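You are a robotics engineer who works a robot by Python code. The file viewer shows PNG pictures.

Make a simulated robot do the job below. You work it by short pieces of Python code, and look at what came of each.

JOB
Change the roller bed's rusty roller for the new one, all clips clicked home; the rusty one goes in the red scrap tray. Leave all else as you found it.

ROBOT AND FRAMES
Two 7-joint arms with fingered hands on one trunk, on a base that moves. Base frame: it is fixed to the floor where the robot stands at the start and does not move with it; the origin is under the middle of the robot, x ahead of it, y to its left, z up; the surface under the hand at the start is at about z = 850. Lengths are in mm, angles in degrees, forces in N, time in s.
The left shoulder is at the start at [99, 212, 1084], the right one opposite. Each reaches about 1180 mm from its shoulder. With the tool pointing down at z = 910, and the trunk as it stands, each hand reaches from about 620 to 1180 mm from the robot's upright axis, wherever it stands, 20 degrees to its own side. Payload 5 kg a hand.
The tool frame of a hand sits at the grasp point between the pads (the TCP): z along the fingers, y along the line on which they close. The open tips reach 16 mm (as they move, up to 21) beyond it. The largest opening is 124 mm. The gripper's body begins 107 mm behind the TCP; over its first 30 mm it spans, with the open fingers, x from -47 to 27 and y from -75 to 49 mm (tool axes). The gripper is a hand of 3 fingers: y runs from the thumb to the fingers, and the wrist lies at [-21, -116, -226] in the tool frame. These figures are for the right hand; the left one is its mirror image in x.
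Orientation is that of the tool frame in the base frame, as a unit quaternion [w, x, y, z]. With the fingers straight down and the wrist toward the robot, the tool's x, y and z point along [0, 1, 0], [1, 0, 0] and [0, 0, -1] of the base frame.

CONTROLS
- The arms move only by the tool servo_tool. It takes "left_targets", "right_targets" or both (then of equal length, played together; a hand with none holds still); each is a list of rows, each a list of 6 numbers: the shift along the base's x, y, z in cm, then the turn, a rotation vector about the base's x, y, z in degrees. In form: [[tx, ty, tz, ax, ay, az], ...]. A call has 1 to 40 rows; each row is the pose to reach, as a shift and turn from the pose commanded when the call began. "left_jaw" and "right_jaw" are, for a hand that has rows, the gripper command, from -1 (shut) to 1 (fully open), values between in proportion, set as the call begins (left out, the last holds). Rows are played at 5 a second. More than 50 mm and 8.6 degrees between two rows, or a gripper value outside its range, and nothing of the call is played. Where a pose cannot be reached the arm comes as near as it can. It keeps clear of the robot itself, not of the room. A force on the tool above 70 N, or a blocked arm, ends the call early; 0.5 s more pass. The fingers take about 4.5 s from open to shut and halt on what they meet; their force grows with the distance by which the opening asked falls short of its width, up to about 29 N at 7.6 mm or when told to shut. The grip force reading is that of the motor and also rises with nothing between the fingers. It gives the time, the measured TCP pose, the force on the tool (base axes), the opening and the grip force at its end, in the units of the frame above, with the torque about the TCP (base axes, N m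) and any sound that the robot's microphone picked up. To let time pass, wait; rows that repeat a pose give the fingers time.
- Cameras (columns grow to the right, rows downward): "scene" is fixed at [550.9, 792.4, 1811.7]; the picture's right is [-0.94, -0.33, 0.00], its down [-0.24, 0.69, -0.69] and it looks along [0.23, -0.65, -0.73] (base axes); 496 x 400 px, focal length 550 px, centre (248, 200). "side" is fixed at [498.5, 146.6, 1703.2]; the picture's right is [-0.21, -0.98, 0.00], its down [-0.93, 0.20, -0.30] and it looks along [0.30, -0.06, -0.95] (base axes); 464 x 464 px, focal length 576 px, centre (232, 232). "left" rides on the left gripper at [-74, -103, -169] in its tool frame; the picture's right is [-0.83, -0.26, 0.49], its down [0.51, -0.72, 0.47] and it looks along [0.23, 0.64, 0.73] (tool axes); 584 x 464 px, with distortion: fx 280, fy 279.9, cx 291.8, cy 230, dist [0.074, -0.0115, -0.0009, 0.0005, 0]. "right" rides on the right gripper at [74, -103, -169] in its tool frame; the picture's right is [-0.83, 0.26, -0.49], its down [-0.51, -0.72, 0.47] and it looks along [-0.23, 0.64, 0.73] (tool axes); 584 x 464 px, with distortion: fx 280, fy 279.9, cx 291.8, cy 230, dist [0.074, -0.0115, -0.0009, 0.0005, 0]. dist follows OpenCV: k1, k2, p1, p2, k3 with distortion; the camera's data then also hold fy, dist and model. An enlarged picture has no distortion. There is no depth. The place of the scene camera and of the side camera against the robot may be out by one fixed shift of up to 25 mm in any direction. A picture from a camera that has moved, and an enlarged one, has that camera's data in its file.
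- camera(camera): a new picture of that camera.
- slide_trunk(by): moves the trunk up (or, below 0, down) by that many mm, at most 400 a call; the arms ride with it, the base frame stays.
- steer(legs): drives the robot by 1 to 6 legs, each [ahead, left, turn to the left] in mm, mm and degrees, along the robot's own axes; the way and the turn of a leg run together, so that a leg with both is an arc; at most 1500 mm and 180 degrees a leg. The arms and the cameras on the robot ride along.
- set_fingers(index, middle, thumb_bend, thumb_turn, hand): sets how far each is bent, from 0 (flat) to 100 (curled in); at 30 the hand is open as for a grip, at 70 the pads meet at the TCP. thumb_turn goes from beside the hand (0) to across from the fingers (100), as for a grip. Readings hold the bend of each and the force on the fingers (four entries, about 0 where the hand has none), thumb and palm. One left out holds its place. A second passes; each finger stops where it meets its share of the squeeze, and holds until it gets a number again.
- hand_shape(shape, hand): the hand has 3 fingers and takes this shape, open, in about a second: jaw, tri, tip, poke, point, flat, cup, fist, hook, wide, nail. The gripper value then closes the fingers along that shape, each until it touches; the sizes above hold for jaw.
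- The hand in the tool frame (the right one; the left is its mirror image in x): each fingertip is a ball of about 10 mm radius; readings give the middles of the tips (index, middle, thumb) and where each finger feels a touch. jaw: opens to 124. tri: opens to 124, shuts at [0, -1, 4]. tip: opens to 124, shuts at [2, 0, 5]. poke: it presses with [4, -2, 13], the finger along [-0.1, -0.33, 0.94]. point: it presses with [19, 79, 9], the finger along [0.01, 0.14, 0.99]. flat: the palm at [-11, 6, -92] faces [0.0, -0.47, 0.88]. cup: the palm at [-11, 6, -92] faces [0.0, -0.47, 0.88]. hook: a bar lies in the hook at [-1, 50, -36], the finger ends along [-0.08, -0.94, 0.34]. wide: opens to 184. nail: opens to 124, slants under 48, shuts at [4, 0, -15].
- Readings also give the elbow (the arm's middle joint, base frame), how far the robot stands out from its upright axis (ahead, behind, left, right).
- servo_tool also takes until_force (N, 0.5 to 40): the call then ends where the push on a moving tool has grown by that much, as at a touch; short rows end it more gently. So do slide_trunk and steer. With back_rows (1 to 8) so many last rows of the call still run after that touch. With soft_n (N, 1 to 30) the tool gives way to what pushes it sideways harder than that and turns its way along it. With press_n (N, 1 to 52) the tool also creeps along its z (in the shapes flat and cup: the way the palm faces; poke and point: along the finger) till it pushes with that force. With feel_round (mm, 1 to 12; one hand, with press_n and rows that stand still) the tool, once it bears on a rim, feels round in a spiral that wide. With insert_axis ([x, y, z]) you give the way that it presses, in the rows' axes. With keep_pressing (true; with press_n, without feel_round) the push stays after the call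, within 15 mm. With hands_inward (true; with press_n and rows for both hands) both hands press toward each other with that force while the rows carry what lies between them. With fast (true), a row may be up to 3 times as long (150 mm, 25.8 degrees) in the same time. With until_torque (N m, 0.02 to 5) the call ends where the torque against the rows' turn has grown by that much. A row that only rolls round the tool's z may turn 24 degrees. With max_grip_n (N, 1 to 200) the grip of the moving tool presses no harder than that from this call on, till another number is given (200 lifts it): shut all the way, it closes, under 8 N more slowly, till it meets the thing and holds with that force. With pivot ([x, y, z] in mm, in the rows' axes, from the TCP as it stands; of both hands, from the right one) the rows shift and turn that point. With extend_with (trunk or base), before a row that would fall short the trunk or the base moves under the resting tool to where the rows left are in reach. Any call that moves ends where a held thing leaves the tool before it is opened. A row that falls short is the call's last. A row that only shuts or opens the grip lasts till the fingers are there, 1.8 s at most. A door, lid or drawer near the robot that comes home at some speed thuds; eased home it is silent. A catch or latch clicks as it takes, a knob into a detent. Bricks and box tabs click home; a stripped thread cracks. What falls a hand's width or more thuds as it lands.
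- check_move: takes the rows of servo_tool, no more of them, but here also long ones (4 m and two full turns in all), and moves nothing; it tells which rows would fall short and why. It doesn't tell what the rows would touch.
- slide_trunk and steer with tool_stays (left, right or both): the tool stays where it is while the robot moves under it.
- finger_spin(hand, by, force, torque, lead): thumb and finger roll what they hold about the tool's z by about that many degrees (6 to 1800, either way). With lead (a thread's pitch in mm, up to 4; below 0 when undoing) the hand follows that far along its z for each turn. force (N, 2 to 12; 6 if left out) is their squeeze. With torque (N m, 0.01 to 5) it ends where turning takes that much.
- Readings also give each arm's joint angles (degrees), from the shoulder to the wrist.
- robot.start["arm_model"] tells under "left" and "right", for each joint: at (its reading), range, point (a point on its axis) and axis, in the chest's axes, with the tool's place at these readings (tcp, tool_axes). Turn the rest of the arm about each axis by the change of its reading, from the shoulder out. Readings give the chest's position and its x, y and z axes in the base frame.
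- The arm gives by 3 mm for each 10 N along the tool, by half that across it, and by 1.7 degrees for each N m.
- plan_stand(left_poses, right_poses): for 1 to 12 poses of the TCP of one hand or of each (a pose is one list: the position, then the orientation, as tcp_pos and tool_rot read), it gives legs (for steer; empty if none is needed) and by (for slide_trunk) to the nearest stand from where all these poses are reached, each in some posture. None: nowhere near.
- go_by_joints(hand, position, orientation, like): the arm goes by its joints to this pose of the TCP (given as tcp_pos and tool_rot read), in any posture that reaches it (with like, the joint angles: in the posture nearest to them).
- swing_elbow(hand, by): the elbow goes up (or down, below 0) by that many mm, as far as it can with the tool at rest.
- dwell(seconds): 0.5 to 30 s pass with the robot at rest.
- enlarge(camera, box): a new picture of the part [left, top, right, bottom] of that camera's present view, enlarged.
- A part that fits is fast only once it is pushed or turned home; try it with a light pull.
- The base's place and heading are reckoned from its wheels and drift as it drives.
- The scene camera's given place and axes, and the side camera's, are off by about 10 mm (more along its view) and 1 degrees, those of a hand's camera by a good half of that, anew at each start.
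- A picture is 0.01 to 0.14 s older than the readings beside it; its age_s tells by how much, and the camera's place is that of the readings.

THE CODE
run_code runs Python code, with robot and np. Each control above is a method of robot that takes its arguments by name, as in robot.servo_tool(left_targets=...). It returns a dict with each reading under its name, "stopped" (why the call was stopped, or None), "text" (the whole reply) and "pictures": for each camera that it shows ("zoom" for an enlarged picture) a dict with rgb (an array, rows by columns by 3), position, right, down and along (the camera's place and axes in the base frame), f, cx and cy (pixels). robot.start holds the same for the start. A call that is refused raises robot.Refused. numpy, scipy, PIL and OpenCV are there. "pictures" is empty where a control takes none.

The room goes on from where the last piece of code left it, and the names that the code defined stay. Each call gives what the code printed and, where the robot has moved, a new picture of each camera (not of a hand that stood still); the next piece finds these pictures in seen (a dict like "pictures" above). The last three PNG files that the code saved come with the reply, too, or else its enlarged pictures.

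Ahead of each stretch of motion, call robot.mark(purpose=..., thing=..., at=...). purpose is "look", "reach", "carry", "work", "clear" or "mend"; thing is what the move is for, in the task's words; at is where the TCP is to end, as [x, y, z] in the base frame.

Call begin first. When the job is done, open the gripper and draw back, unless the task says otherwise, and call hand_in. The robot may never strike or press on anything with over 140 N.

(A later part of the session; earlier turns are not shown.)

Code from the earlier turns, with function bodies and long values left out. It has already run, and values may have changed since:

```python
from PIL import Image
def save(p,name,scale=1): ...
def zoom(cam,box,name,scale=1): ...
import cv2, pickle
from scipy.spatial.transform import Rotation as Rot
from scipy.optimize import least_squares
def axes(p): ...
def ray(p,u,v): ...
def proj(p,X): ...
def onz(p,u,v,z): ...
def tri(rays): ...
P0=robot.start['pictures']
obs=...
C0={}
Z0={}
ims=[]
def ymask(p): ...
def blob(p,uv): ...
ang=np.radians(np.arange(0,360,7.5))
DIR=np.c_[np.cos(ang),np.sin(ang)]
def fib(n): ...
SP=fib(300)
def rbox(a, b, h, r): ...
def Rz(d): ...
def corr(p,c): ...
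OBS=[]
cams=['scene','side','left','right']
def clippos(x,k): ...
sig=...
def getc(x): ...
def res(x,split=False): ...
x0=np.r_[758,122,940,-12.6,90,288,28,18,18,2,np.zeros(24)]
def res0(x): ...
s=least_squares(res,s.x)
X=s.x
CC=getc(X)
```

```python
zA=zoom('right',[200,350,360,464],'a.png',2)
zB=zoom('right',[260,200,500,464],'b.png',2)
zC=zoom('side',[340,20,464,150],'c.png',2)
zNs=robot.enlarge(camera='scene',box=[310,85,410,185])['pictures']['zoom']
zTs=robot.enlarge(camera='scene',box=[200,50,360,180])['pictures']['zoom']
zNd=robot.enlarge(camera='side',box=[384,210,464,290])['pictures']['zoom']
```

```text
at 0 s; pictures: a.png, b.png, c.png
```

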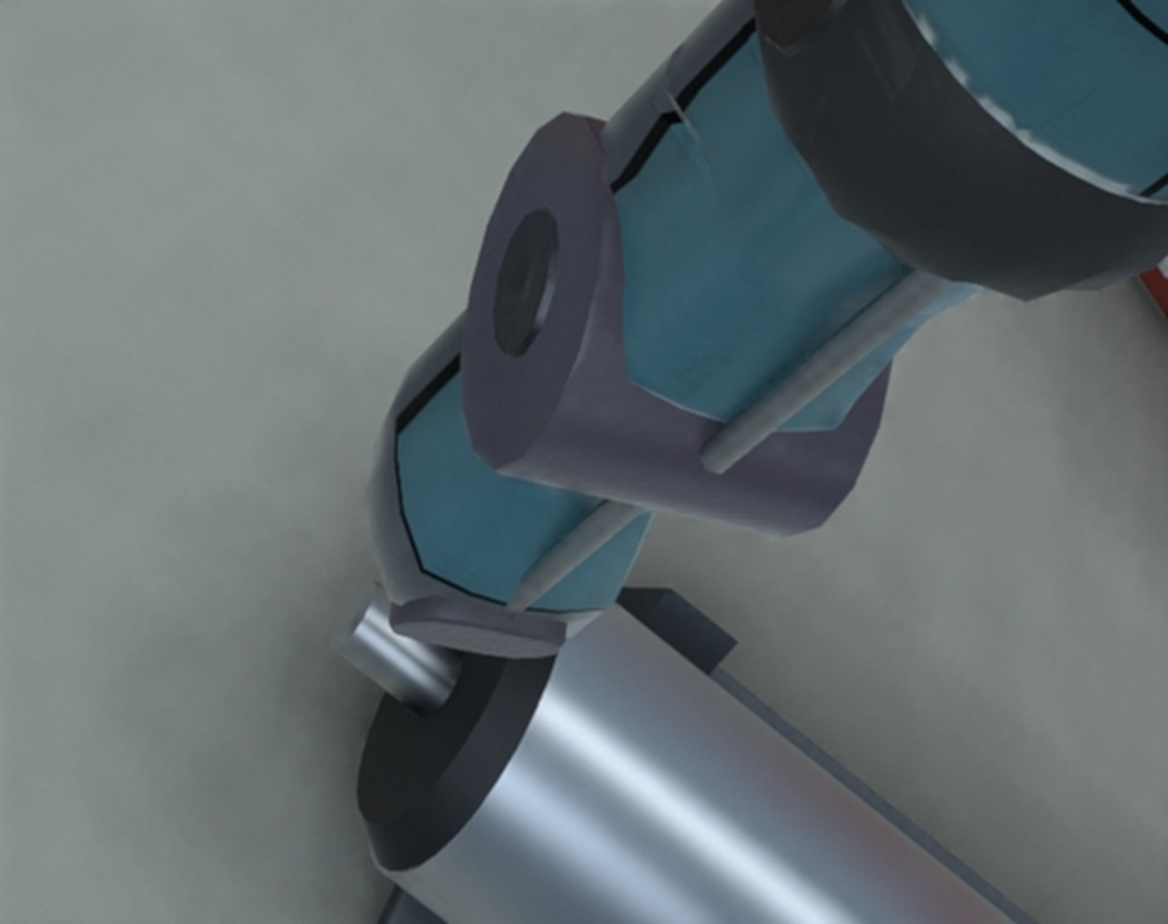

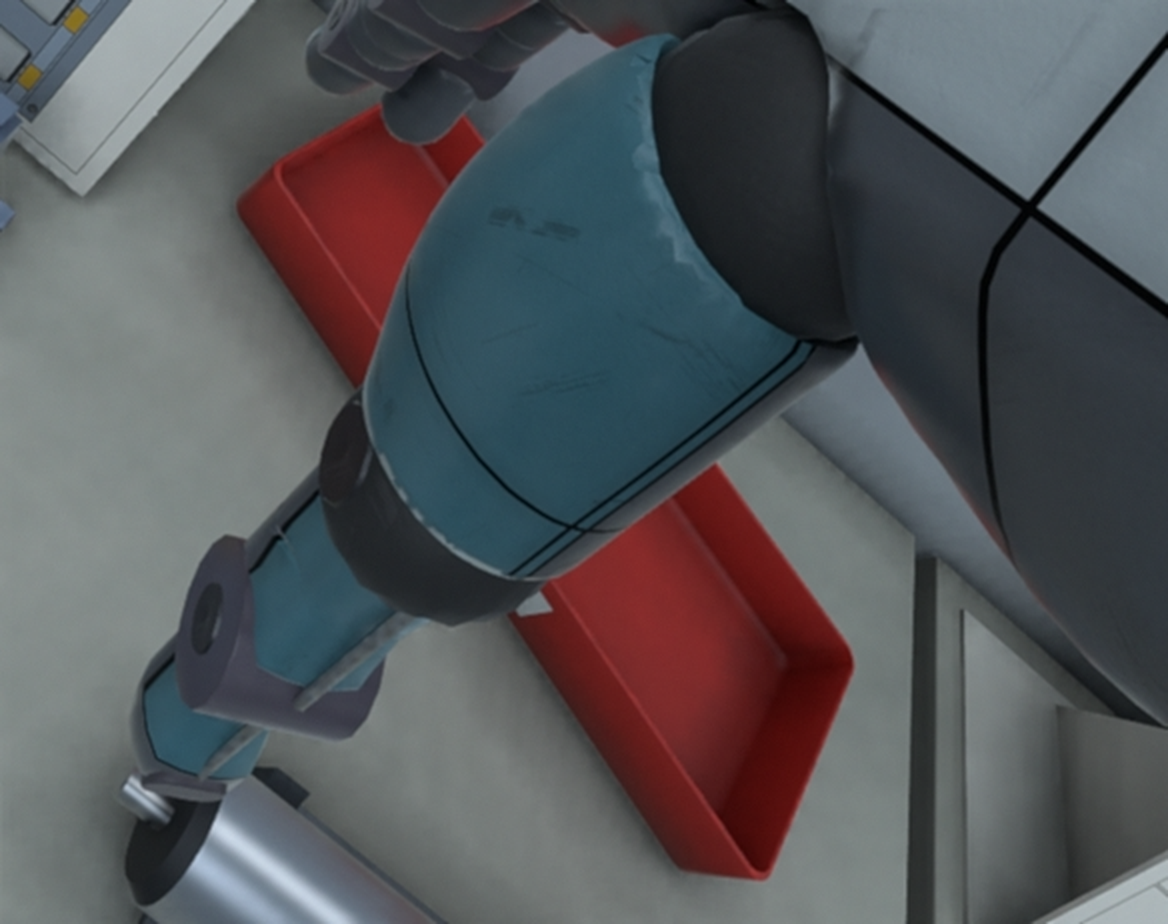

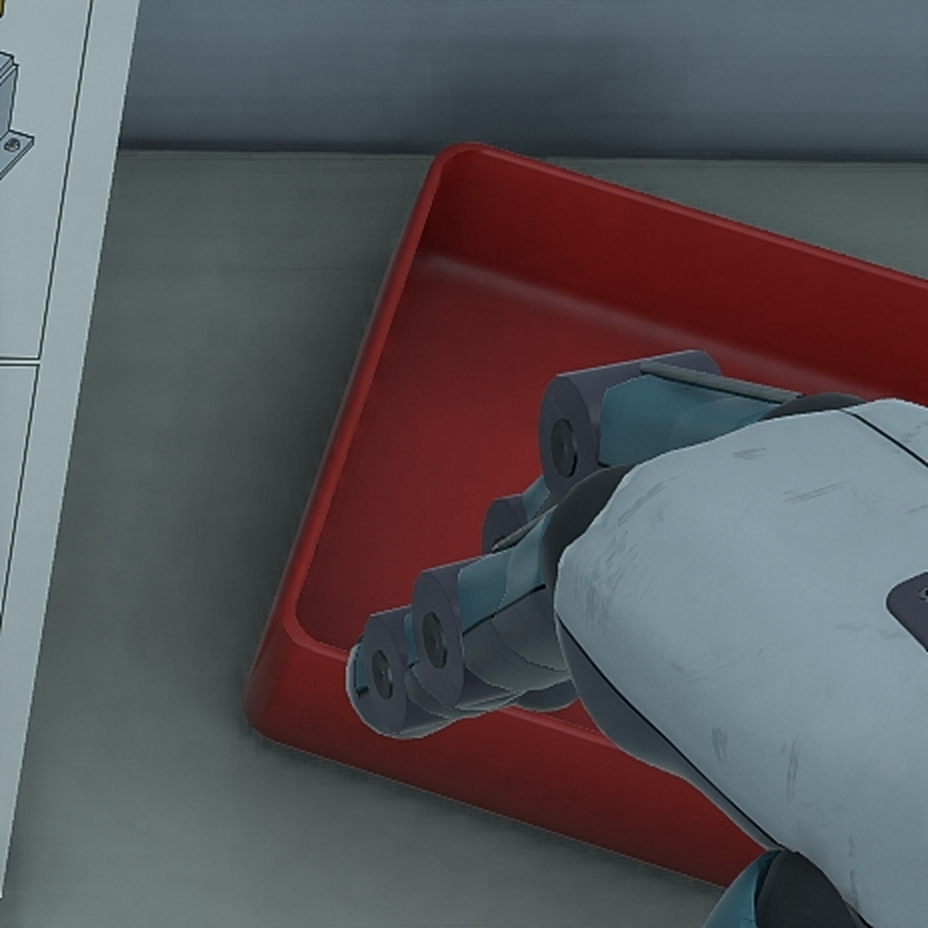

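```python
zD=zoom('scene',[225,290,305,370],'a.png',2)
zE=zoom('side',[75,200,215,340],'b.png',2)
zF=zoom('left',[325,220,445,330],'c.png',2)
```

```text
at 0 s; pictures: a.png, b.png, c.png
```

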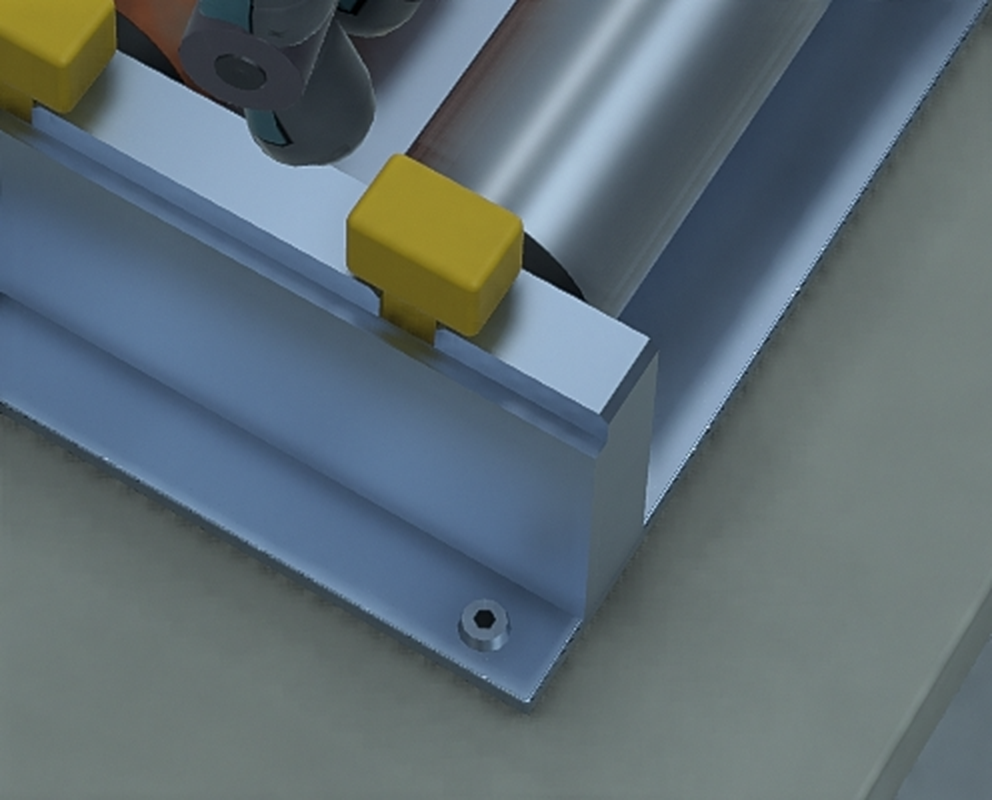

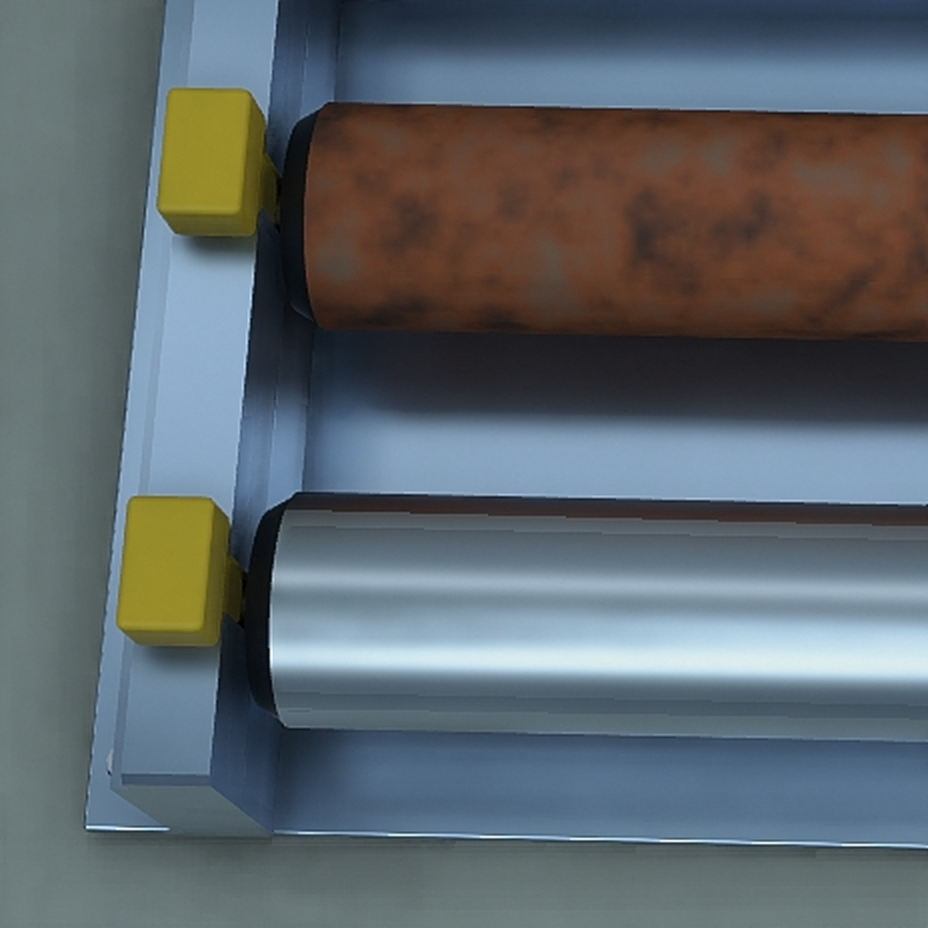

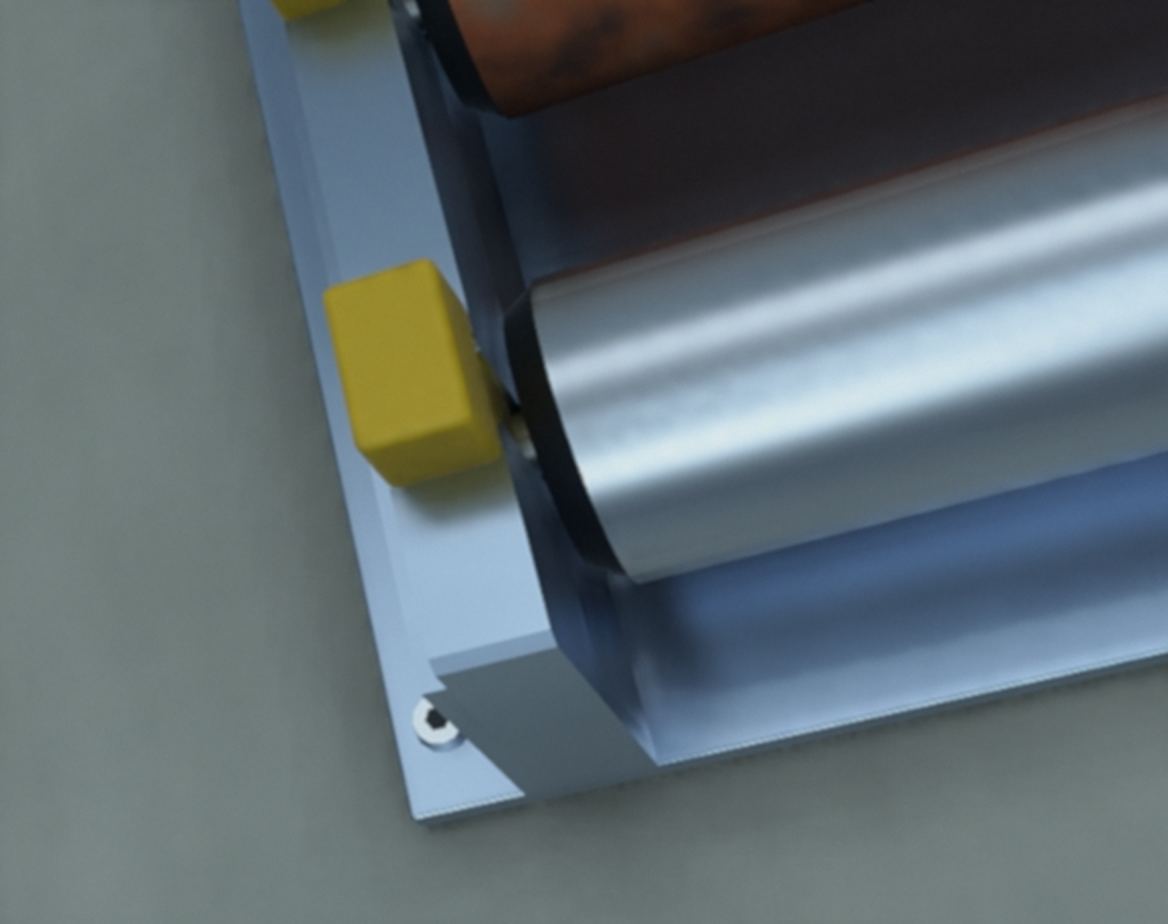

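```python
def R2(p,c,u,v): return ray(corr(p,CC[c]),(u+.5)/2-.5,(v+.5)/2-.5)
def tobed(P): return Rz(X[3]).T@(np.array(P)-X[:3])
def frombed(P): return np.array(P)@Rz(X[3]).T+X[:3]
pts={'plate corner top':[(zD,'scene',529,702),(zE,'side',85,827),(zF,'left',415,818)],
'rail top in':[(zD,'scene',648,337),(zE,'side',210,773),(zF,'left',550,629)],
'rail top out':[(zD,'scene',599,412),(zE,'side',122,773),(zF,'left',429,658)],
'new axle end':[(zNs,'scene',308,674),(zNd,'side',586,527),(zA,'right',355,622)],
'new cap ctr':[(zNs,'scene',335,640),(zNd,'side',742,527),(zA,'right',437,682)],
'cradle corner':[(zNs,'scene',456,703),(zNd,'side',845,850)],
'tray near-left top':[(zTs,'scene',237,607),(zC,'side',290,632),(zB,'right',277,168)],
'tray near-left bot':[(zTs,'scene',240,683),(zC,'side',250,722),(zB,'right',239,208)],
'tray far-right top':[(zTs,'scene',697,156),(zB,'right',851,662)],
'tray far-right floor':[(zTs,'scene',665,217),(zB,'right',784,664)],
}
PT={}
for k,v in pts.items():
    P,e=tri([R2(*a) for a in v]);PT[k]=P;print(k,P,np.array(e),tobed(P))
def Z2(p,c,u,v,z):
    o,d=R2(p,c,u,v);return o+d*(z-o[2])/d[2]
zt=PT['tray near-left top'][2]
print('far-left',Z2(zC,'side',452,148,zt),'near-right',Z2(zB,'right',762,877,zt))
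# rusty roller: tangents in side view
for (p,c,a,b) in [(zE,'side',(700,109),(700,337)),(zE,'side',(700,501),(700,736)),(zF,'left',(800,204),(900,516))]:
    rs=[R2(p,c,*a),R2(p,c,*b)]
    A=[];bb=[]
    xc=0 if a[1]==109 else -X[4]
    for (o,d),sg in zip(rs,(1,-1)):
        o=tobed(o);d=Rz(X[3]).T@d;n=np.array([-d[2],d[0]]);n/=np.linalg.norm(n)
        A.append([n[1],sg]);bb.append(n@o[[0,2]]-n[0]*xc)
    print('axis z, radius',np.linalg.solve(A,bb))
```

```text
plate corner top [673.97 322.47 844.4 ] [0.09 0.23 0.15] [-132.17  177.78  -87.4 ]
rail top in [666.31 280.98 912.84] [0.18 0.17 0.33] [-130.25  135.63  -18.96]
rail top out [670.21 298.76 913.09] [0.13 0.05 0.08] [-130.47  153.83  -18.71]
new axle end [ 665.75 -204.69  870.02] [0.44 0.4  0.6 ] [ -20.94 -337.58  -61.77]
new cap ctr [ 661.83 -223.51  869.2 ] [0.04 0.72 0.75] [ -20.51 -356.8   -62.6 ]
cradle corner [ 622.07 -234.24  844.94] [0.32 0.32] [ -56.8  -376.25  -86.86]
tray near-left top [ 914.82 -179.06  886.5 ] [0.17 0.51 0.45] [ 215.87 -256.27  -45.3 ]
tray near-left bot [ 915.05 -181.1   842.58] [0.22 0.92 0.74] [ 216.56 -258.21  -89.22]
tray far-right top [ 811.67 -517.75  914.75] [1.89 1.89] [ 192.   -609.52  -17.05]
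tray far-right floor [ 833.3  -566.36  841.57] [0.71 0.71] [ 224.07 -651.98  -90.23]
far-left [1028.6  -250.98  886.5 ] near-right [ 718.33 -489.8   886.5 ]
axis z, radius [-45.94  25.54]
axis z, radius [-46.43  25.36]
axis z, radius [-47.21  24.92]
at 0 s; pictures: none, as the robot has not moved
```

```python
def crop(p,box,name,s=4):
    im=Image.fromarray(np.asarray(p['rgb']).astype('uint8')).crop(box);im=im.resize((im.width*s,im.height*s),Image.BICUBIC);im.save(name);return im
p=robot.enlarge(camera='right',box=[285,80,381,156])['pictures']['zoom'];a=crop(p,(190,140,390,340),'a.png',4)
p=robot.enlarge(camera='side',box=[255,0,332,77])['pictures']['zoom'];a=crop(p,(0,0,230,230),'b.png',4)
# new roller direction from its outline in the scene camera
zc=869.6
for a,b in [((315,538),(440,638)),((600,170),(725,248))]:
    o,d1=R2(zNs,'scene',*a);o,d2=R2(zNs,'scene',*b);d=d1+d2;print(o+d*(zc-o[2])/d[2])
def quat(R): x,y,z,w=Rot.from_matrix(R).as_quat();return [w,x,y,z]
def mat(q): return Rot.from_quat([q[1],q[2],q[3],q[0]]).as_matrix()
RD=np.array([[0,1,0],[1,0,0],[0,0,-1.]]).T
def pose(p,yaw): return [float(v) for v in list(p)+quat(Rz(yaw)@RD)]
print(robot.plan_stand(left_poses=[pose([795,260,935],-13),pose([795,260,1030],-13)],right_poses=[pose([730,-22,935],-13),pose([762,119,888],-13),pose([762,119,1000],-13),pose([873,-371,870],-32),pose([632,-352,870],-13),pose([710,-120,880],-13)])['text'])
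print(robot.start['arm_model'])
# sheet corners
for a in [[('scene',187,72),('right',370,101)],[('scene',39,187),('left',232,25)],[('scene',128,309),('left',309,185),('side',72,145)]]:
    print(tri([ray(corr(P0[c],CC[c]),u,v) for c,u,v in a]))
```

```text
[ 654.42 -251.17  869.6 ]
[ 602.84 -475.46  869.6 ]
legs: []
by: 0.0
{'left': {'at': [96.65, 54.32, -17.73, 123.99, 66.63, -115.15, 41.65], 'range': [[-66.0, 170.0], [-23.0, 147.0], [-147.0, 147.0], [2.0, 144.0], [-164.0, 164.0], [-115.0, 115.0], [-172.0, 172.0]], 'point': [[20.0, 127.9, 0.0], [20.0, 211.7, 0.0], [103.1, 328.3, 9.7], [302.0, 593.9, 67.3], [292.1, 529.6, 197.8], [228.5, 349.0, 429.1], [281.2, 349.0, 413.3]], 'axis': [[0.0, -1.0, 0.0], [-0.1159, 0.0, 0.9933], [-0.5793, -0.8123, -0.0676], [0.8038, -0.5556, -0.2128], [0.2117, 0.6014, -0.7704], [-0.1915, -0.7475, -0.6361], [-0.9575, -0.0001, 0.2884]], 'slides': [False, False, False, False, False, False, False], 'tcp': [455.2, 327.7, 315.7], 'tool_axes': [[-0.0002, 1.0, -0.0003], [0.8066, 0.0003, 0.5911], [0.5911, -0.0001, -0.8066]]}, 'right': {'at': [114.39, 34.64, -42.63, 113.45, 57.17, -115.17, 54.59], 'range': [[-66.0, 170.0], [-23.0, 147.0], [-147.0, 147.0], [2.0, 144.0], [-164.0, 164.0], [-115.0, 115.0], [-172.0, 172.0]], 'point': [[20.0, -128.0, 0.0], [20.0, -211.7, 0.0], [127.5, -293.3, 48.8], [380.1, -463.6, 192.3], [369.4, -370.2, 303.7], [292.8, -148.8, 491.5], [345.4, -148.8, 475.6]], 'axis': [[0.0, -1.0, 0.0], [0.413, 0.0, -0.9107], [0.7493, -0.5684, 0.3398], [-0.6606, -0.6053, 0.4442], [-0.2553, 0.7374, 0.6253], [0.2352, -0.58, 0.78], [0.9574, -0.0003, -0.2889]], 'slides': [False, False, False, False, False, False, False], 'tcp': [519.4, -127.5, 378.0], 'tool_axes': [[0.0005, 1.0, 0.0005], [0.8069, -0.0007, 0.5907], [0.5907, 0.0002, -0.8069]]}}
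(array([1018.46, -140.72, 1111.19]), [np.float64(0.42923589993834377), np.float64(0.4292358999385731)])
(array([1122.86,  273.7 , 1108.62]), [np.float64(0.180789497737289), np.float64(0.18078949773744848)])
(array([973.4 , 309.56, 844.17]), [np.float64(0.8357780937745992), np.float64(0.052403769150232635), np.float64(0.8250760028104643)])
at 0 s; pictures: scene, side, a.png, b.png
```

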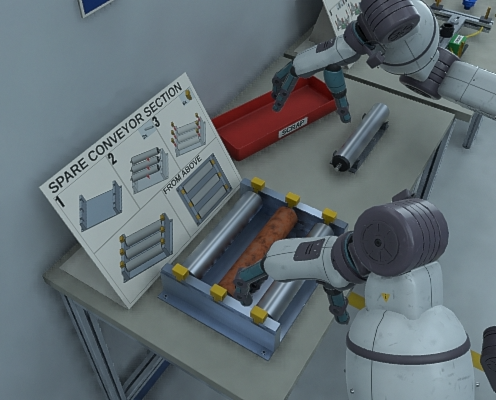

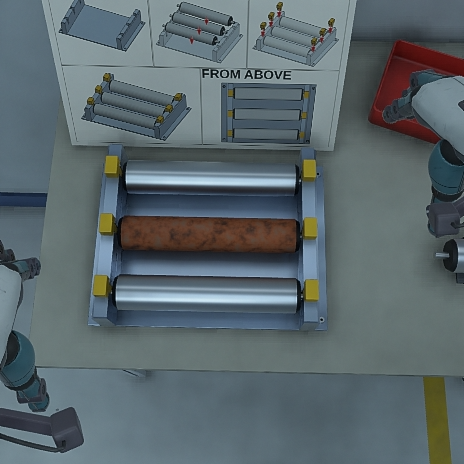

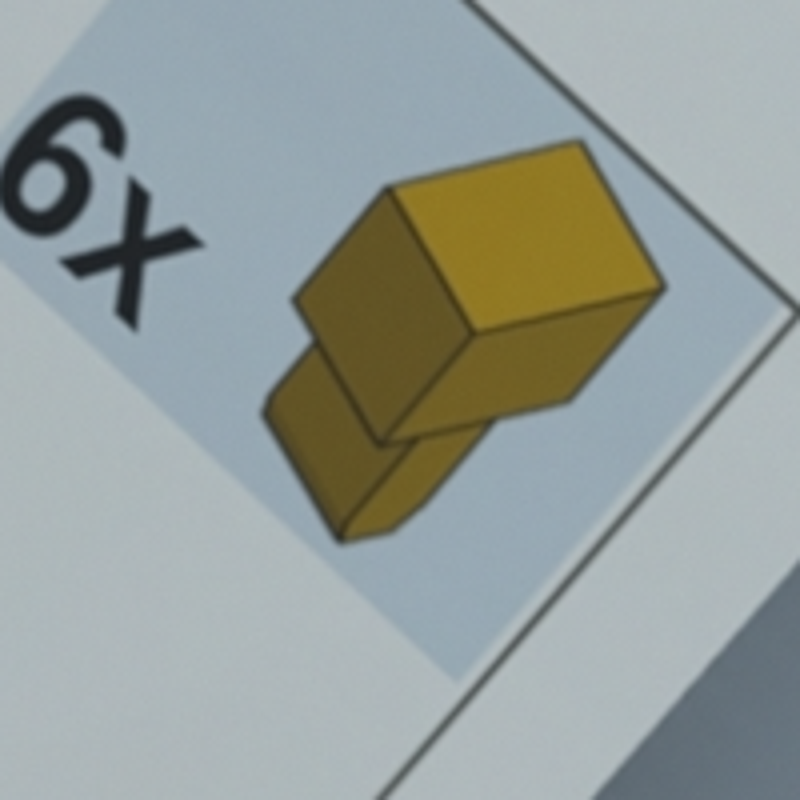

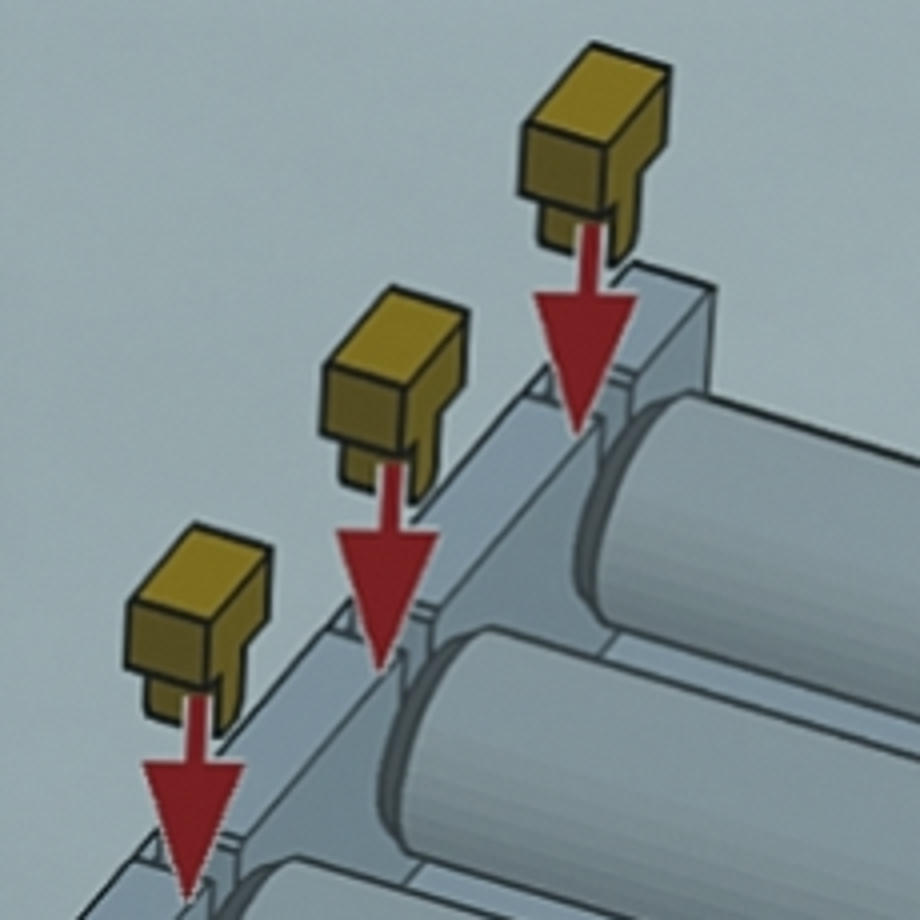

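```python
from scipy.interpolate import CubicSpline, PchipInterpolator
LAST=dict(robot.start)
def meas(h,r=None):
    r=r or LAST; return np.array(r[h+'_tcp_pos'],float),mat(r[h+'_tool_rot'])
CMD={h:meas(h) for h in ('left','right')}
def ease(n):
    t=np.arange(1,n+1)/n; return .5-.5*np.cos(np.pi*t)
def bez(P,s):
    P=[np.array(p,float) for p in P]
    while len(P)>1: P=[(1-s)*a+s*b for a,b in zip(P,P[1:])]
    return P[0]
def rounded(pts,rad):
    pts=[np.array(p,float) for p in pts];out=[pts[0]]
    for i in range(1,len(pts)-1):
        a,b,c=pts[i-1:i+2];r=rad[i-1] if np.ndim(rad) else rad
        la,lc=np.linalg.norm(a-b),np.linalg.norm(c-b)
        ra=min(r,la*(.5 if i>1 else 1));rc=min(r,lc*(.5 if i<len(pts)-2 else 1))
        out+=[bez([b+(a-b)*ra/la,b,b+(c-b)*rc/lc],s) for s in np.linspace(0,1,20)]
    out.append(pts[-1]);return np.array(out)
def path(h,pts,R1,n,rad=40,turn=(0,1),lin=False):
    p0,R0=CMD[h];Q=rounded([p0]+list(pts),rad);L=np.r_[0,np.cumsum(np.linalg.norm(np.diff(Q,axis=0),axis=1))]
    rv=Rot.from_matrix((R0 if R1 is None else R1)@R0.T).as_rotvec(degrees=True);rows=[]
    for s in (np.arange(1,n+1)/n if lin else ease(n)):
        p=np.array([np.interp(s*L[-1],L,Q[:,i]) for i in range(3)]);f=np.clip((s-turn[0])/(turn[1]-turn[0]),0,1)
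        rows.append([float(v) for v in np.r_[(p-p0)/10,rv*f]])
    return rows
def show(r,hs):
    print('t',r['t'],'stopped',r['stopped'],[l for l in r['text'].split('\n') if 'sound' in l.lower() or 'click' in l.lower() or 'thud' in l.lower()])
    for h in hs:
        p,R=meas(h,r);print(h,p,'rot',Rot.from_matrix(R@RD.T).as_euler('xyz',degrees=True),'cmd',CMD[h][0],'F',r[h+'_force'],'T',r[h+'_torque'],'w',r[h+'_gripper_width'],'ff',r[h+'_finger_force'],r[h+'_finger forces'],'\n   tips',r[h+'_fingertips'],'j',r[h+'_joint angles'])
    print({k:v for k,v in r.items() if k not in robot.start})
def play(left=None,right=None,**kw):
    global LAST
    a={}
    if left is not None:a['left_targets']=left
    if right is not None:a['right_targets']=right
    r=robot.servo_tool(**a,**kw);LAST=r;hs=[]
    for h,rows in (('left',left),('right',right)):
        if rows is None: continue
        hs.append(h)
        if r['stopped'] or 'press_n' in kw or 'soft_n' in kw: CMD[h]=meas(h,r)
        else: CMD[h]=(CMD[h][0]+10*np.array(rows[-1][:3]),Rot.from_rotvec(rows[-1][3:],degrees=True).as_matrix()@CMD[h][1])
    show(r,hs);return r
def jaw(w): return w/62-1
RB=Rz(X[3])@RD
pL=frombed([0,X[5]/2-3.5,45]);pR=frombed([0,-X[5]/2+3.5,45])
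rl=path('left',[pL+[0,0,50],pL],RB,13,rad=50);rr=path('right',[pR+[0,0,50],pR],RB,13,rad=50)
print(robot.check_move(left_targets=rl,right_targets=rr)['text'])
```

```text
every row is in reach
left fingertips at the last pose, as now bent (base frame): [[862.0, 231.0, 972.0], [867.0, 256.0, 971.0], [724.0, 273.0, 974.0]]
right fingertips at the last pose, as now bent (base frame): [[802.0, -26.0, 973.0], [797.0, -50.0, 972.0], [660.0, -2.0, 976.0]]
at 0 s; pictures: scene, side
```

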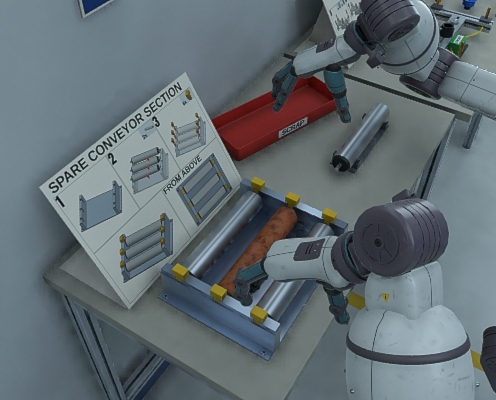

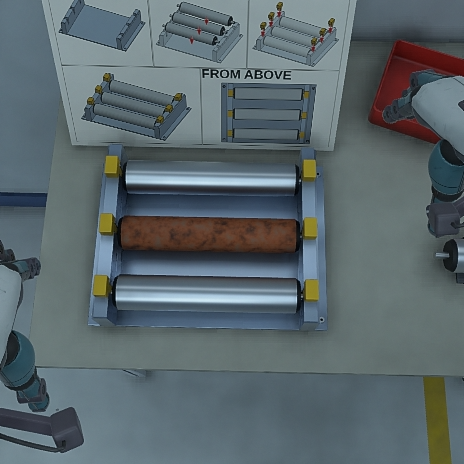

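```python
robot.mark(purpose='reach',thing="the rusty roller's two clips",at=[float(v) for v in pR])
r=play(left=rl,right=rr,left_jaw=jaw(52),right_jaw=jaw(52))
print(r['text'])
```

```text
t 3.1 stopped None []
left [792.2 255.9 977. ] rot [  0.07   0.09 -12.91] cmd [794.47 257.04 976.8 ] F [0.3, -0.1, 0.1] T [0.02, -0.04, -0.02] w 51.3 ff 0.1 [0.1, 0.0, 0.1, 0.0, 0.0, 0.0] 
   tips [[-8.1, 36.1, 4.4], [14.6, 35.8, 4.8], [0.2, -36.9, 4.5]] j [101.8, 49.8, -41.7, 107.2, 61.7, -90.4, 29.5]
right [731.4 -18.6 978.5] rot [  0.09  -0.07 -12.98] cmd [730.55 -18.23 976.8 ] F [-0.3, -0.9, -1.0] T [0.03, -0.03, 0.0] w 52.4 ff 0.0 [0.0, 0.0, 0.1, 0.0, 0.0, 0.0] 
   tips [[7.7, 34.4, 5.0], [-14.7, 36.0, 5.1], [-0.1, -37.5, 2.0]] j [127.6, 32.0, -76.4, 113.7, 59.0, -103.4, 86.8]
{"left joints allow a turn about the tool's z of": [190.0, -160.0], "right joints allow a turn about the tool's z of": [120.0, -240.0]}
t: 3.1
left_tcp_pos: [792.2, 255.9, 977.0]
left_tool_rot: [-0.001, 0.782, 0.623, 0.0]
left_force: [0.3, -0.1, 0.1]
left_torque: [0.02, -0.04, -0.02]
left_gripper_width: 51.3
left_finger_force: 0.1
left_shape: jaw
left_bend: [53.0, 53.0, 53.0, 100.0]
left_finger forces: [0.1, 0.0, 0.1, 0.0, 0.0, 0.0]
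left_fingertips: [[-8.1, 36.1, 4.4], [14.6, 35.8, 4.8], [0.2, -36.9, 4.5]]
left_joint angles: [101.8, 49.8, -41.7, 107.2, 61.7, -90.4, 29.5]
left_elbow: [409.3, 561.0, 970.5]
right_tcp_pos: [731.4, -18.6, 978.5]
right_tool_rot: [0.0, 0.783, 0.623, 0.001]
right_force: [-0.3, -0.9, -1.0]
right_torque: [0.03, -0.03, 0.0]
right_gripper_width: 52.4
right_finger_force: 0.0
right_shape: jaw
right_bend: [54.0, 53.0, 53.0, 100.0]
right_finger forces: [0.0, 0.0, 0.1, 0.0, 0.0, 0.0]
right_fingertips: [[7.7, 34.4, 5.0], [-14.7, 36.0, 5.1], [-0.1, -37.5, 2.0]]
right_joint angles: [127.6, 32.0, -76.4, 113.7, 59.0, -103.4, 86.8]
right_elbow: [522.8, -435.2, 1101.4]
left joints allow a turn about the tool's z of: [190.0, -160.0]
right joints allow a turn about the tool's z of: [120.0, -240.0]
trunk travel left (down, up): [-273.0, 290.0]
robot x, y, heading: [-2.2, -2.6, 0.2]
stands out: [878.0, 298.0, 659.0, 517.0]
chest position: [82.9, 0.3, 1096.1]
chest axes: [[0.8064, 0.0, -0.5914], [0.0, 1.0, 0.0], [0.5914, 0.0, 0.8064]]
at 3 s; pictures: scene, right, left, side
```

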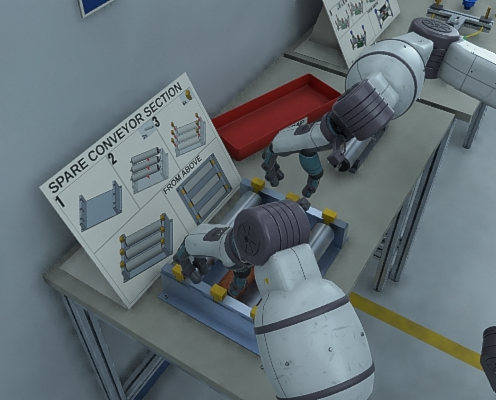

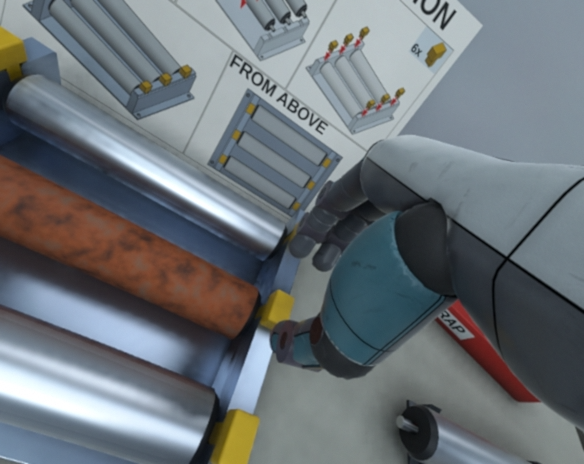

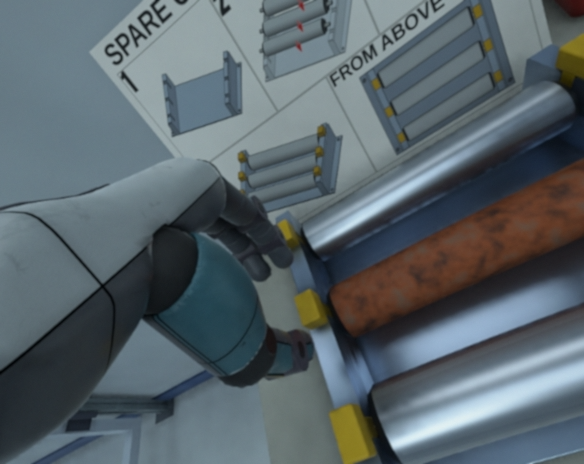

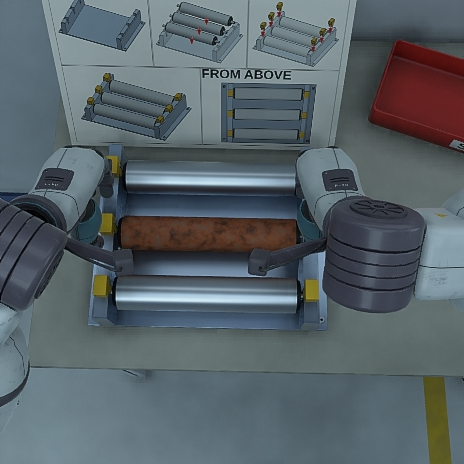

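```python
R1=dict(LAST)
zr1=zoom('right',[230,215,390,385],'a.png',2)
zl1=zoom('left',[200,215,370,385],'b.png',2)
zs1=zoom('scene',[245,140,340,225],'c.png',2)
def zat(cam,P,h=39):
    p=robot.camera(camera=cam)['pictures'][cam]
    u,v=proj(corr(p,CC[cam]),P)[0];H,W=p['rgb'].shape[:2];w=h*W/H
    l=min(max(u-w,0),W-2*w);t=min(max(v-h,0),H-2*h)
    return robot.enlarge(camera=cam,box=[int(l),int(t),int(l+2*w),int(t+2*h)])['pictures']['zoom']
def tipsw(h,r=None):
    r=r or LAST;p,R=meas(h,r);return np.array(r[h+'_fingertips'])@R.T+p
for z,c,h in [(zr1,'right','right'),(zl1,'left','left'),(zs1,'scene','right')]:
    print(c,proj(corr(z,CC[c]),tipsw(h))*2,proj(z,tipsw(h))*2, proj(corr(z,CC[c]),clippos(X,h[0].upper()+'M'))*2)
rr_=robot.camera(camera='left');print(rr_.keys())
```

```text
right [[550.57 184.71]
 [676.01 249.93]
 [472.78 682.67]] [[533.38 189.4 ]
 [656.58 253.71]
 [453.42 676.53]] [[414.25 513.44]]
left [[577.98 187.2 ]
 [459.12 261.07]
 [668.43 672.64]] [[579.87 180.67]
 [458.67 256.86]
 [673.26 679.97]] [[691.46 499.37]]
scene [[351.36 370.54]
 [393.88 311.09]
 [648.01 460.73]] [[361.51 417.03]
 [404.16 356.96]
 [656.9  508.42]] [[499.   527.74]]
dict_keys(['stopped', 'text', 'taken', 'pictures'])
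at 3 s; pictures: a.png, b.png, c.png
```

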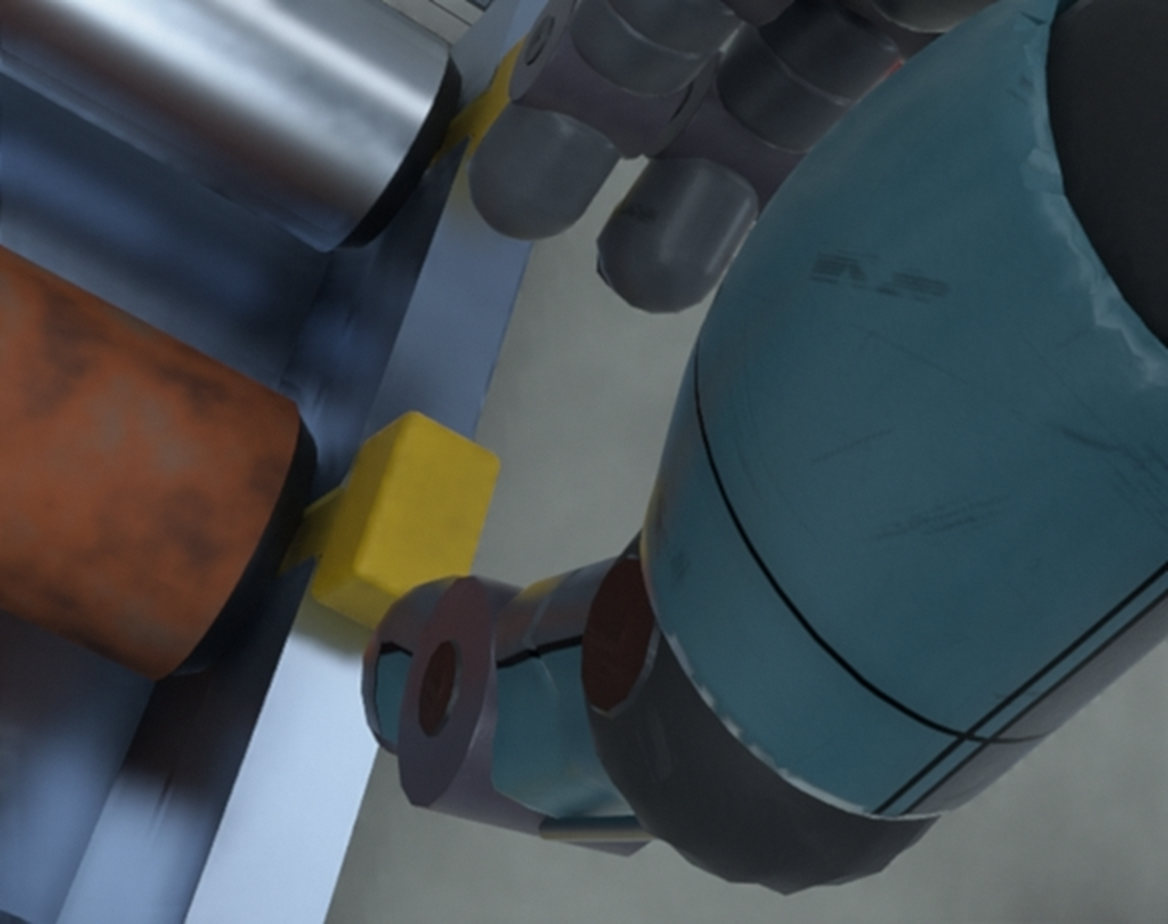

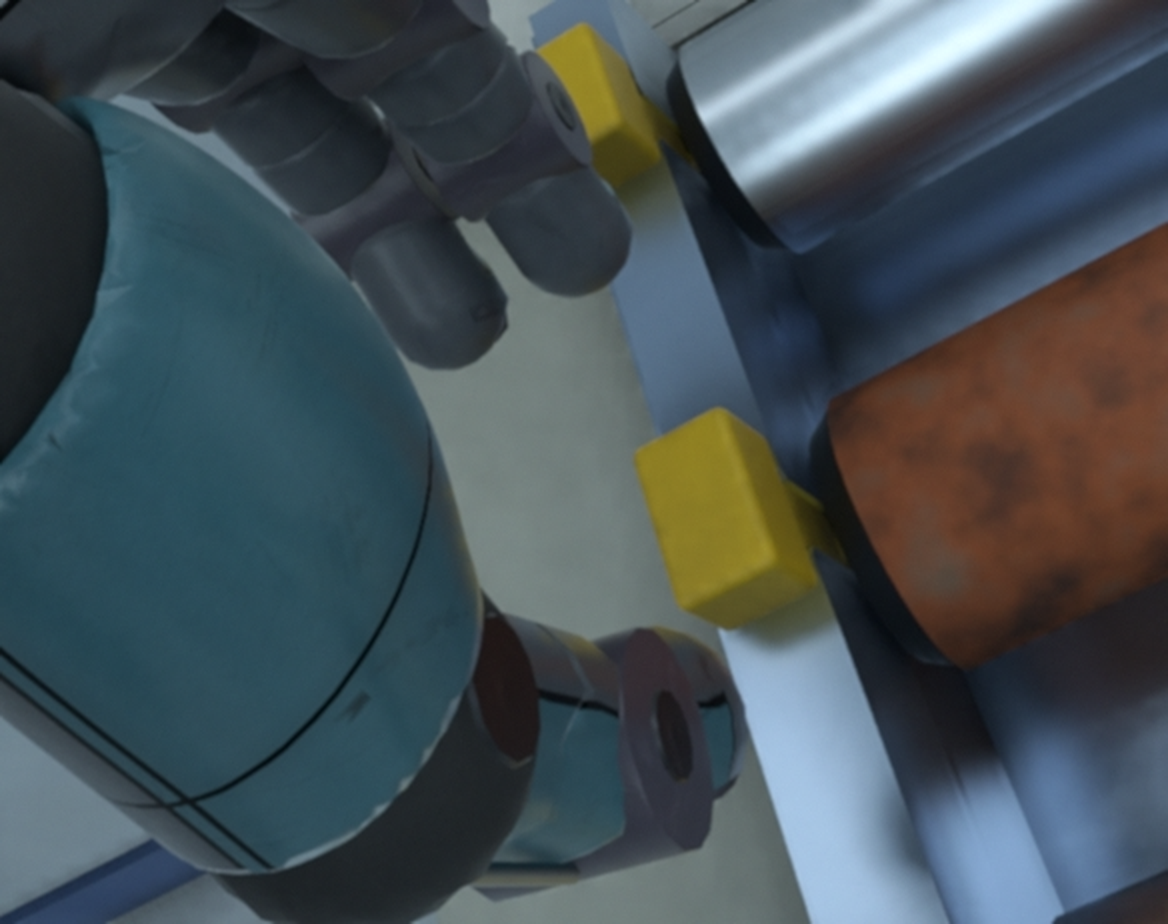

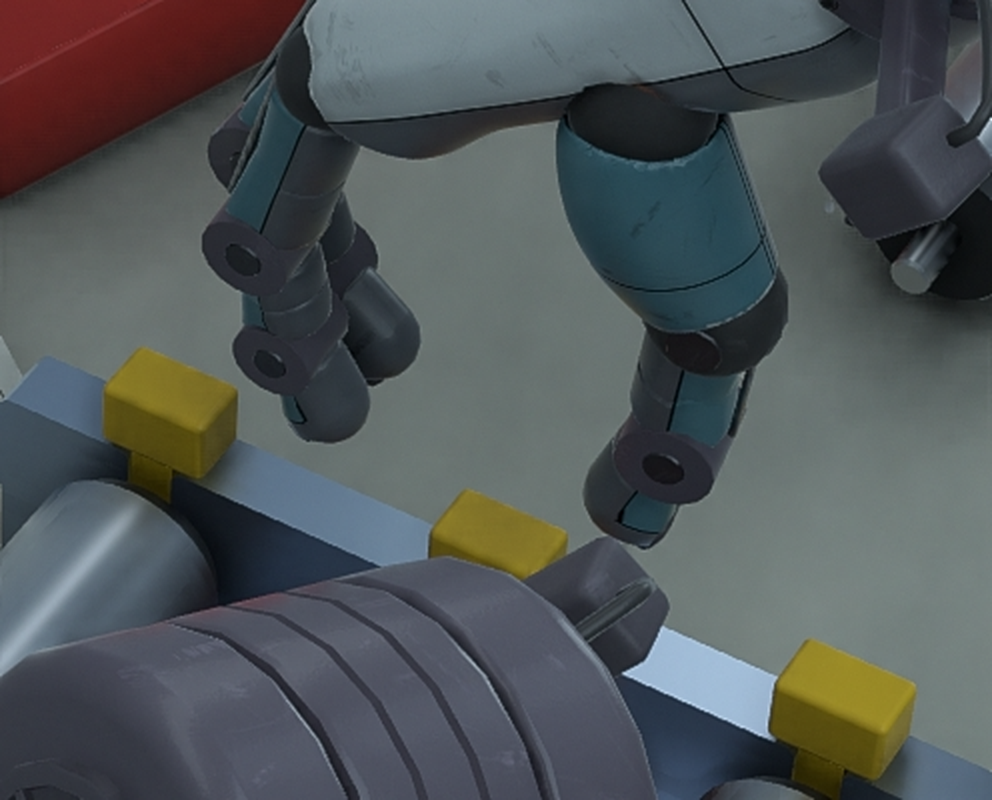

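```python
OB=[dict(k=k,c=c,p=p,s=s,shot=0) for k,c,p,s,ct in OBS]
def addclip(k,c,shot,h=39):
    p=zat(c,clippos(X,k)-[0,0,8],h);ct=blob(p,proj(corr(p,CC[c]),clippos(X,k)-[0,0,8])[0])
    OB.append(dict(k=k,c=c,p=p,s=(ct@DIR.T).max(0)+.5,shot=shot));return p
ps=[addclip('LM','left',1),addclip('LN','left',1,55),addclip('RM','right',1),addclip('RN','right',1,55)]
Image.fromarray(np.hstack([cv2.resize(np.asarray(p['rgb']).astype('uint8'),(365,290)) for p in ps])).save('a.png')
S0=robot.start
TIP=[(zr1,'right',1,tipsw('right',R1)[0],(532,178),.7),(zr1,'right',1,tipsw('right',R1)[1],(660,250),.7),(zr1,'right',1,tipsw('right',R1)[2],(455,675),1.5),
(zl1,'left',1,tipsw('left',R1)[0],(571,236),.7),(zl1,'left',1,tipsw('left',R1)[1],(446,308),.7),(zl1,'left',1,tipsw('left',R1)[2],(655,720),1.5),
(zs1,'scene',1,tipsw('right',R1)[0],(328,401),1.2),(zs1,'scene',1,tipsw('right',R1)[1],(380,339),1.2),(zs1,'scene',1,tipsw('right',R1)[2],(630,494),1.5),
(zTs,'scene',0,tipsw('right',S0)[0],(479,355),1.2),(zTs,'scene',0,tipsw('right',S0)[2],(897,419),1.5),(zD,'scene',0,tipsw('left',S0)[1],(311,103),1.2),
(zB,'right',0,tipsw('right',S0)[1],(420,106),1.)]
sig={'scene':np.array([12,12,16,.7,.7,.7]),'side':np.array([12,12,16,.7,.7,.7]),'left':np.array([4,4,6,.5,.5,.5]),'right':np.array([4,4,6,.5,.5,.5])}
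def shots(): return sorted({(o['c'],o['shot']) for o in OB if o['c'] in('left','right')})
def res2(x,split=False):
    cc=getc(x);sh={k:x[34+6*i:40+6*i] for i,k in enumerate(shots())};B=rbox(*x[6:10])@Rz(x[3]).T;out=[]
    for o in OB:
        uv=proj(corr(o['p'],cc[o['c']]+sh.get((o['c'],o['shot']),0)),B+clippos(x,o['k']));out.append((uv@DIR.T).max(0)-o['s'])
    te=[]
    for p,c,s_,P,uv,sg in TIP:
        q=corr(p,cc[c]);d=(P-q['position'])@q['along']
        te.append((proj(q,P)[0]-((np.array(uv)+.5)/2-.5))*d/p['f']/(1 if split else sg))
    if split: return out,te,sh
    e=np.concatenate(out); e=np.sign(e)*np.sqrt(np.log1p(e**2))*0.5 if ROB else np.sign(e)*np.sqrt(np.log1p((e/15)**2))*3
    return np.r_[e,np.concatenate(te),np.concatenate([cc[c]/sig[c] for c in cams]),np.concatenate([v/np.array([.6,.6,.6,.07,.07,.07]) for v in sh.values()])]
def solve():
    global X,CC,ROB,SH
    x=np.r_[X[:34],np.zeros(6*len(shots()))]
    for ROB in (False,True): s=least_squares(res2,x,max_nfev=25);x=s.x
    X=x;CC=getc(X);print(X[:10],np.sqrt(np.diag(np.linalg.inv(s.jac.T@s.jac)))[:10]);print(CC)
    a,b,SH=res2(X,True);print([(o['k'],o['c'],round(float(np.median(abs(e))),1)) for o,e in zip(OB,a)]);print(np.array(b).T);print(SH)
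    print(clippos(X,'LM'),clippos(X,'RM'))
solve()
```

```text
[760.35 115.22 940.78 -13.53  88.05 284.17  27.94  18.08  19.74   2.34] [0.57 0.51 0.96 0.11 0.23 0.68 0.14 0.14 0.33 0.19]
{'scene': array([-5.46,  8.6 , 21.29,  0.26,  0.62,  0.35]), 'side': array([ 9.54, -8.97,  9.07, -0.02, -0.05,  0.15]), 'left': array([ 0.24, -6.9 , -6.89,  0.34,  0.51,  0.06]), 'right': array([ 0.14,  0.05,  1.21, -0.28, -0.07,  0.54])}
[('LF', 'scene', 0.4), ('LF', 'side', 0.4), ('LF', 'left', 0.6), ('LM', 'scene', 0.4), ('LM', 'side', 0.3), ('LM', 'left', 0.6), ('LN', 'scene', 0.3), ('LN', 'side', 0.3), ('LN', 'left', 0.4), ('RF', 'scene', 0.3), ('RF', 'side', 0.2), ('RF', 'right', 0.8), ('RF', 'left', 0.3), ('RM', 'scene', 0.4), ('RM', 'side', 0.2), ('RM', 'right', 0.8), ('RN', 'scene', 0.4), ('RN', 'side', 0.2), ('RN', 'right', 0.6), ('LM', 'left', 0.7), ('LN', 'left', 0.5), ('RM', 'right', 2.5), ('RN', 'right', 0.8)]
[[ 0.58  0.05  0.58 -0.73  0.36  0.23  1.38 -0.74  1.25 -0.66  0.36  0.21 -1.64]
 [ 0.61 -0.67 -0.33 -0.51 -0.29  0.63 -0.53 -0.28 -1.1   1.91  0.57 -0.07  0.18]]
{('left', 0): array([ 0.45, -0.1 , -0.16,  0.01,  0.06,  0.02]), ('left', 1): array([-0.22,  0.43,  0.06, -0.03, -0.04, -0.02]), ('right', 0): array([-0.12,  0.05,  0.31, -0.  , -0.01,  0.01]), ('right', 1): array([ 0.15, -0.02, -0.41, -0.  ,  0.02,  0.01])}
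[793.58 253.36 940.78] [727.12 -22.93 940.78]
at 3 s; pictures: a.png
```

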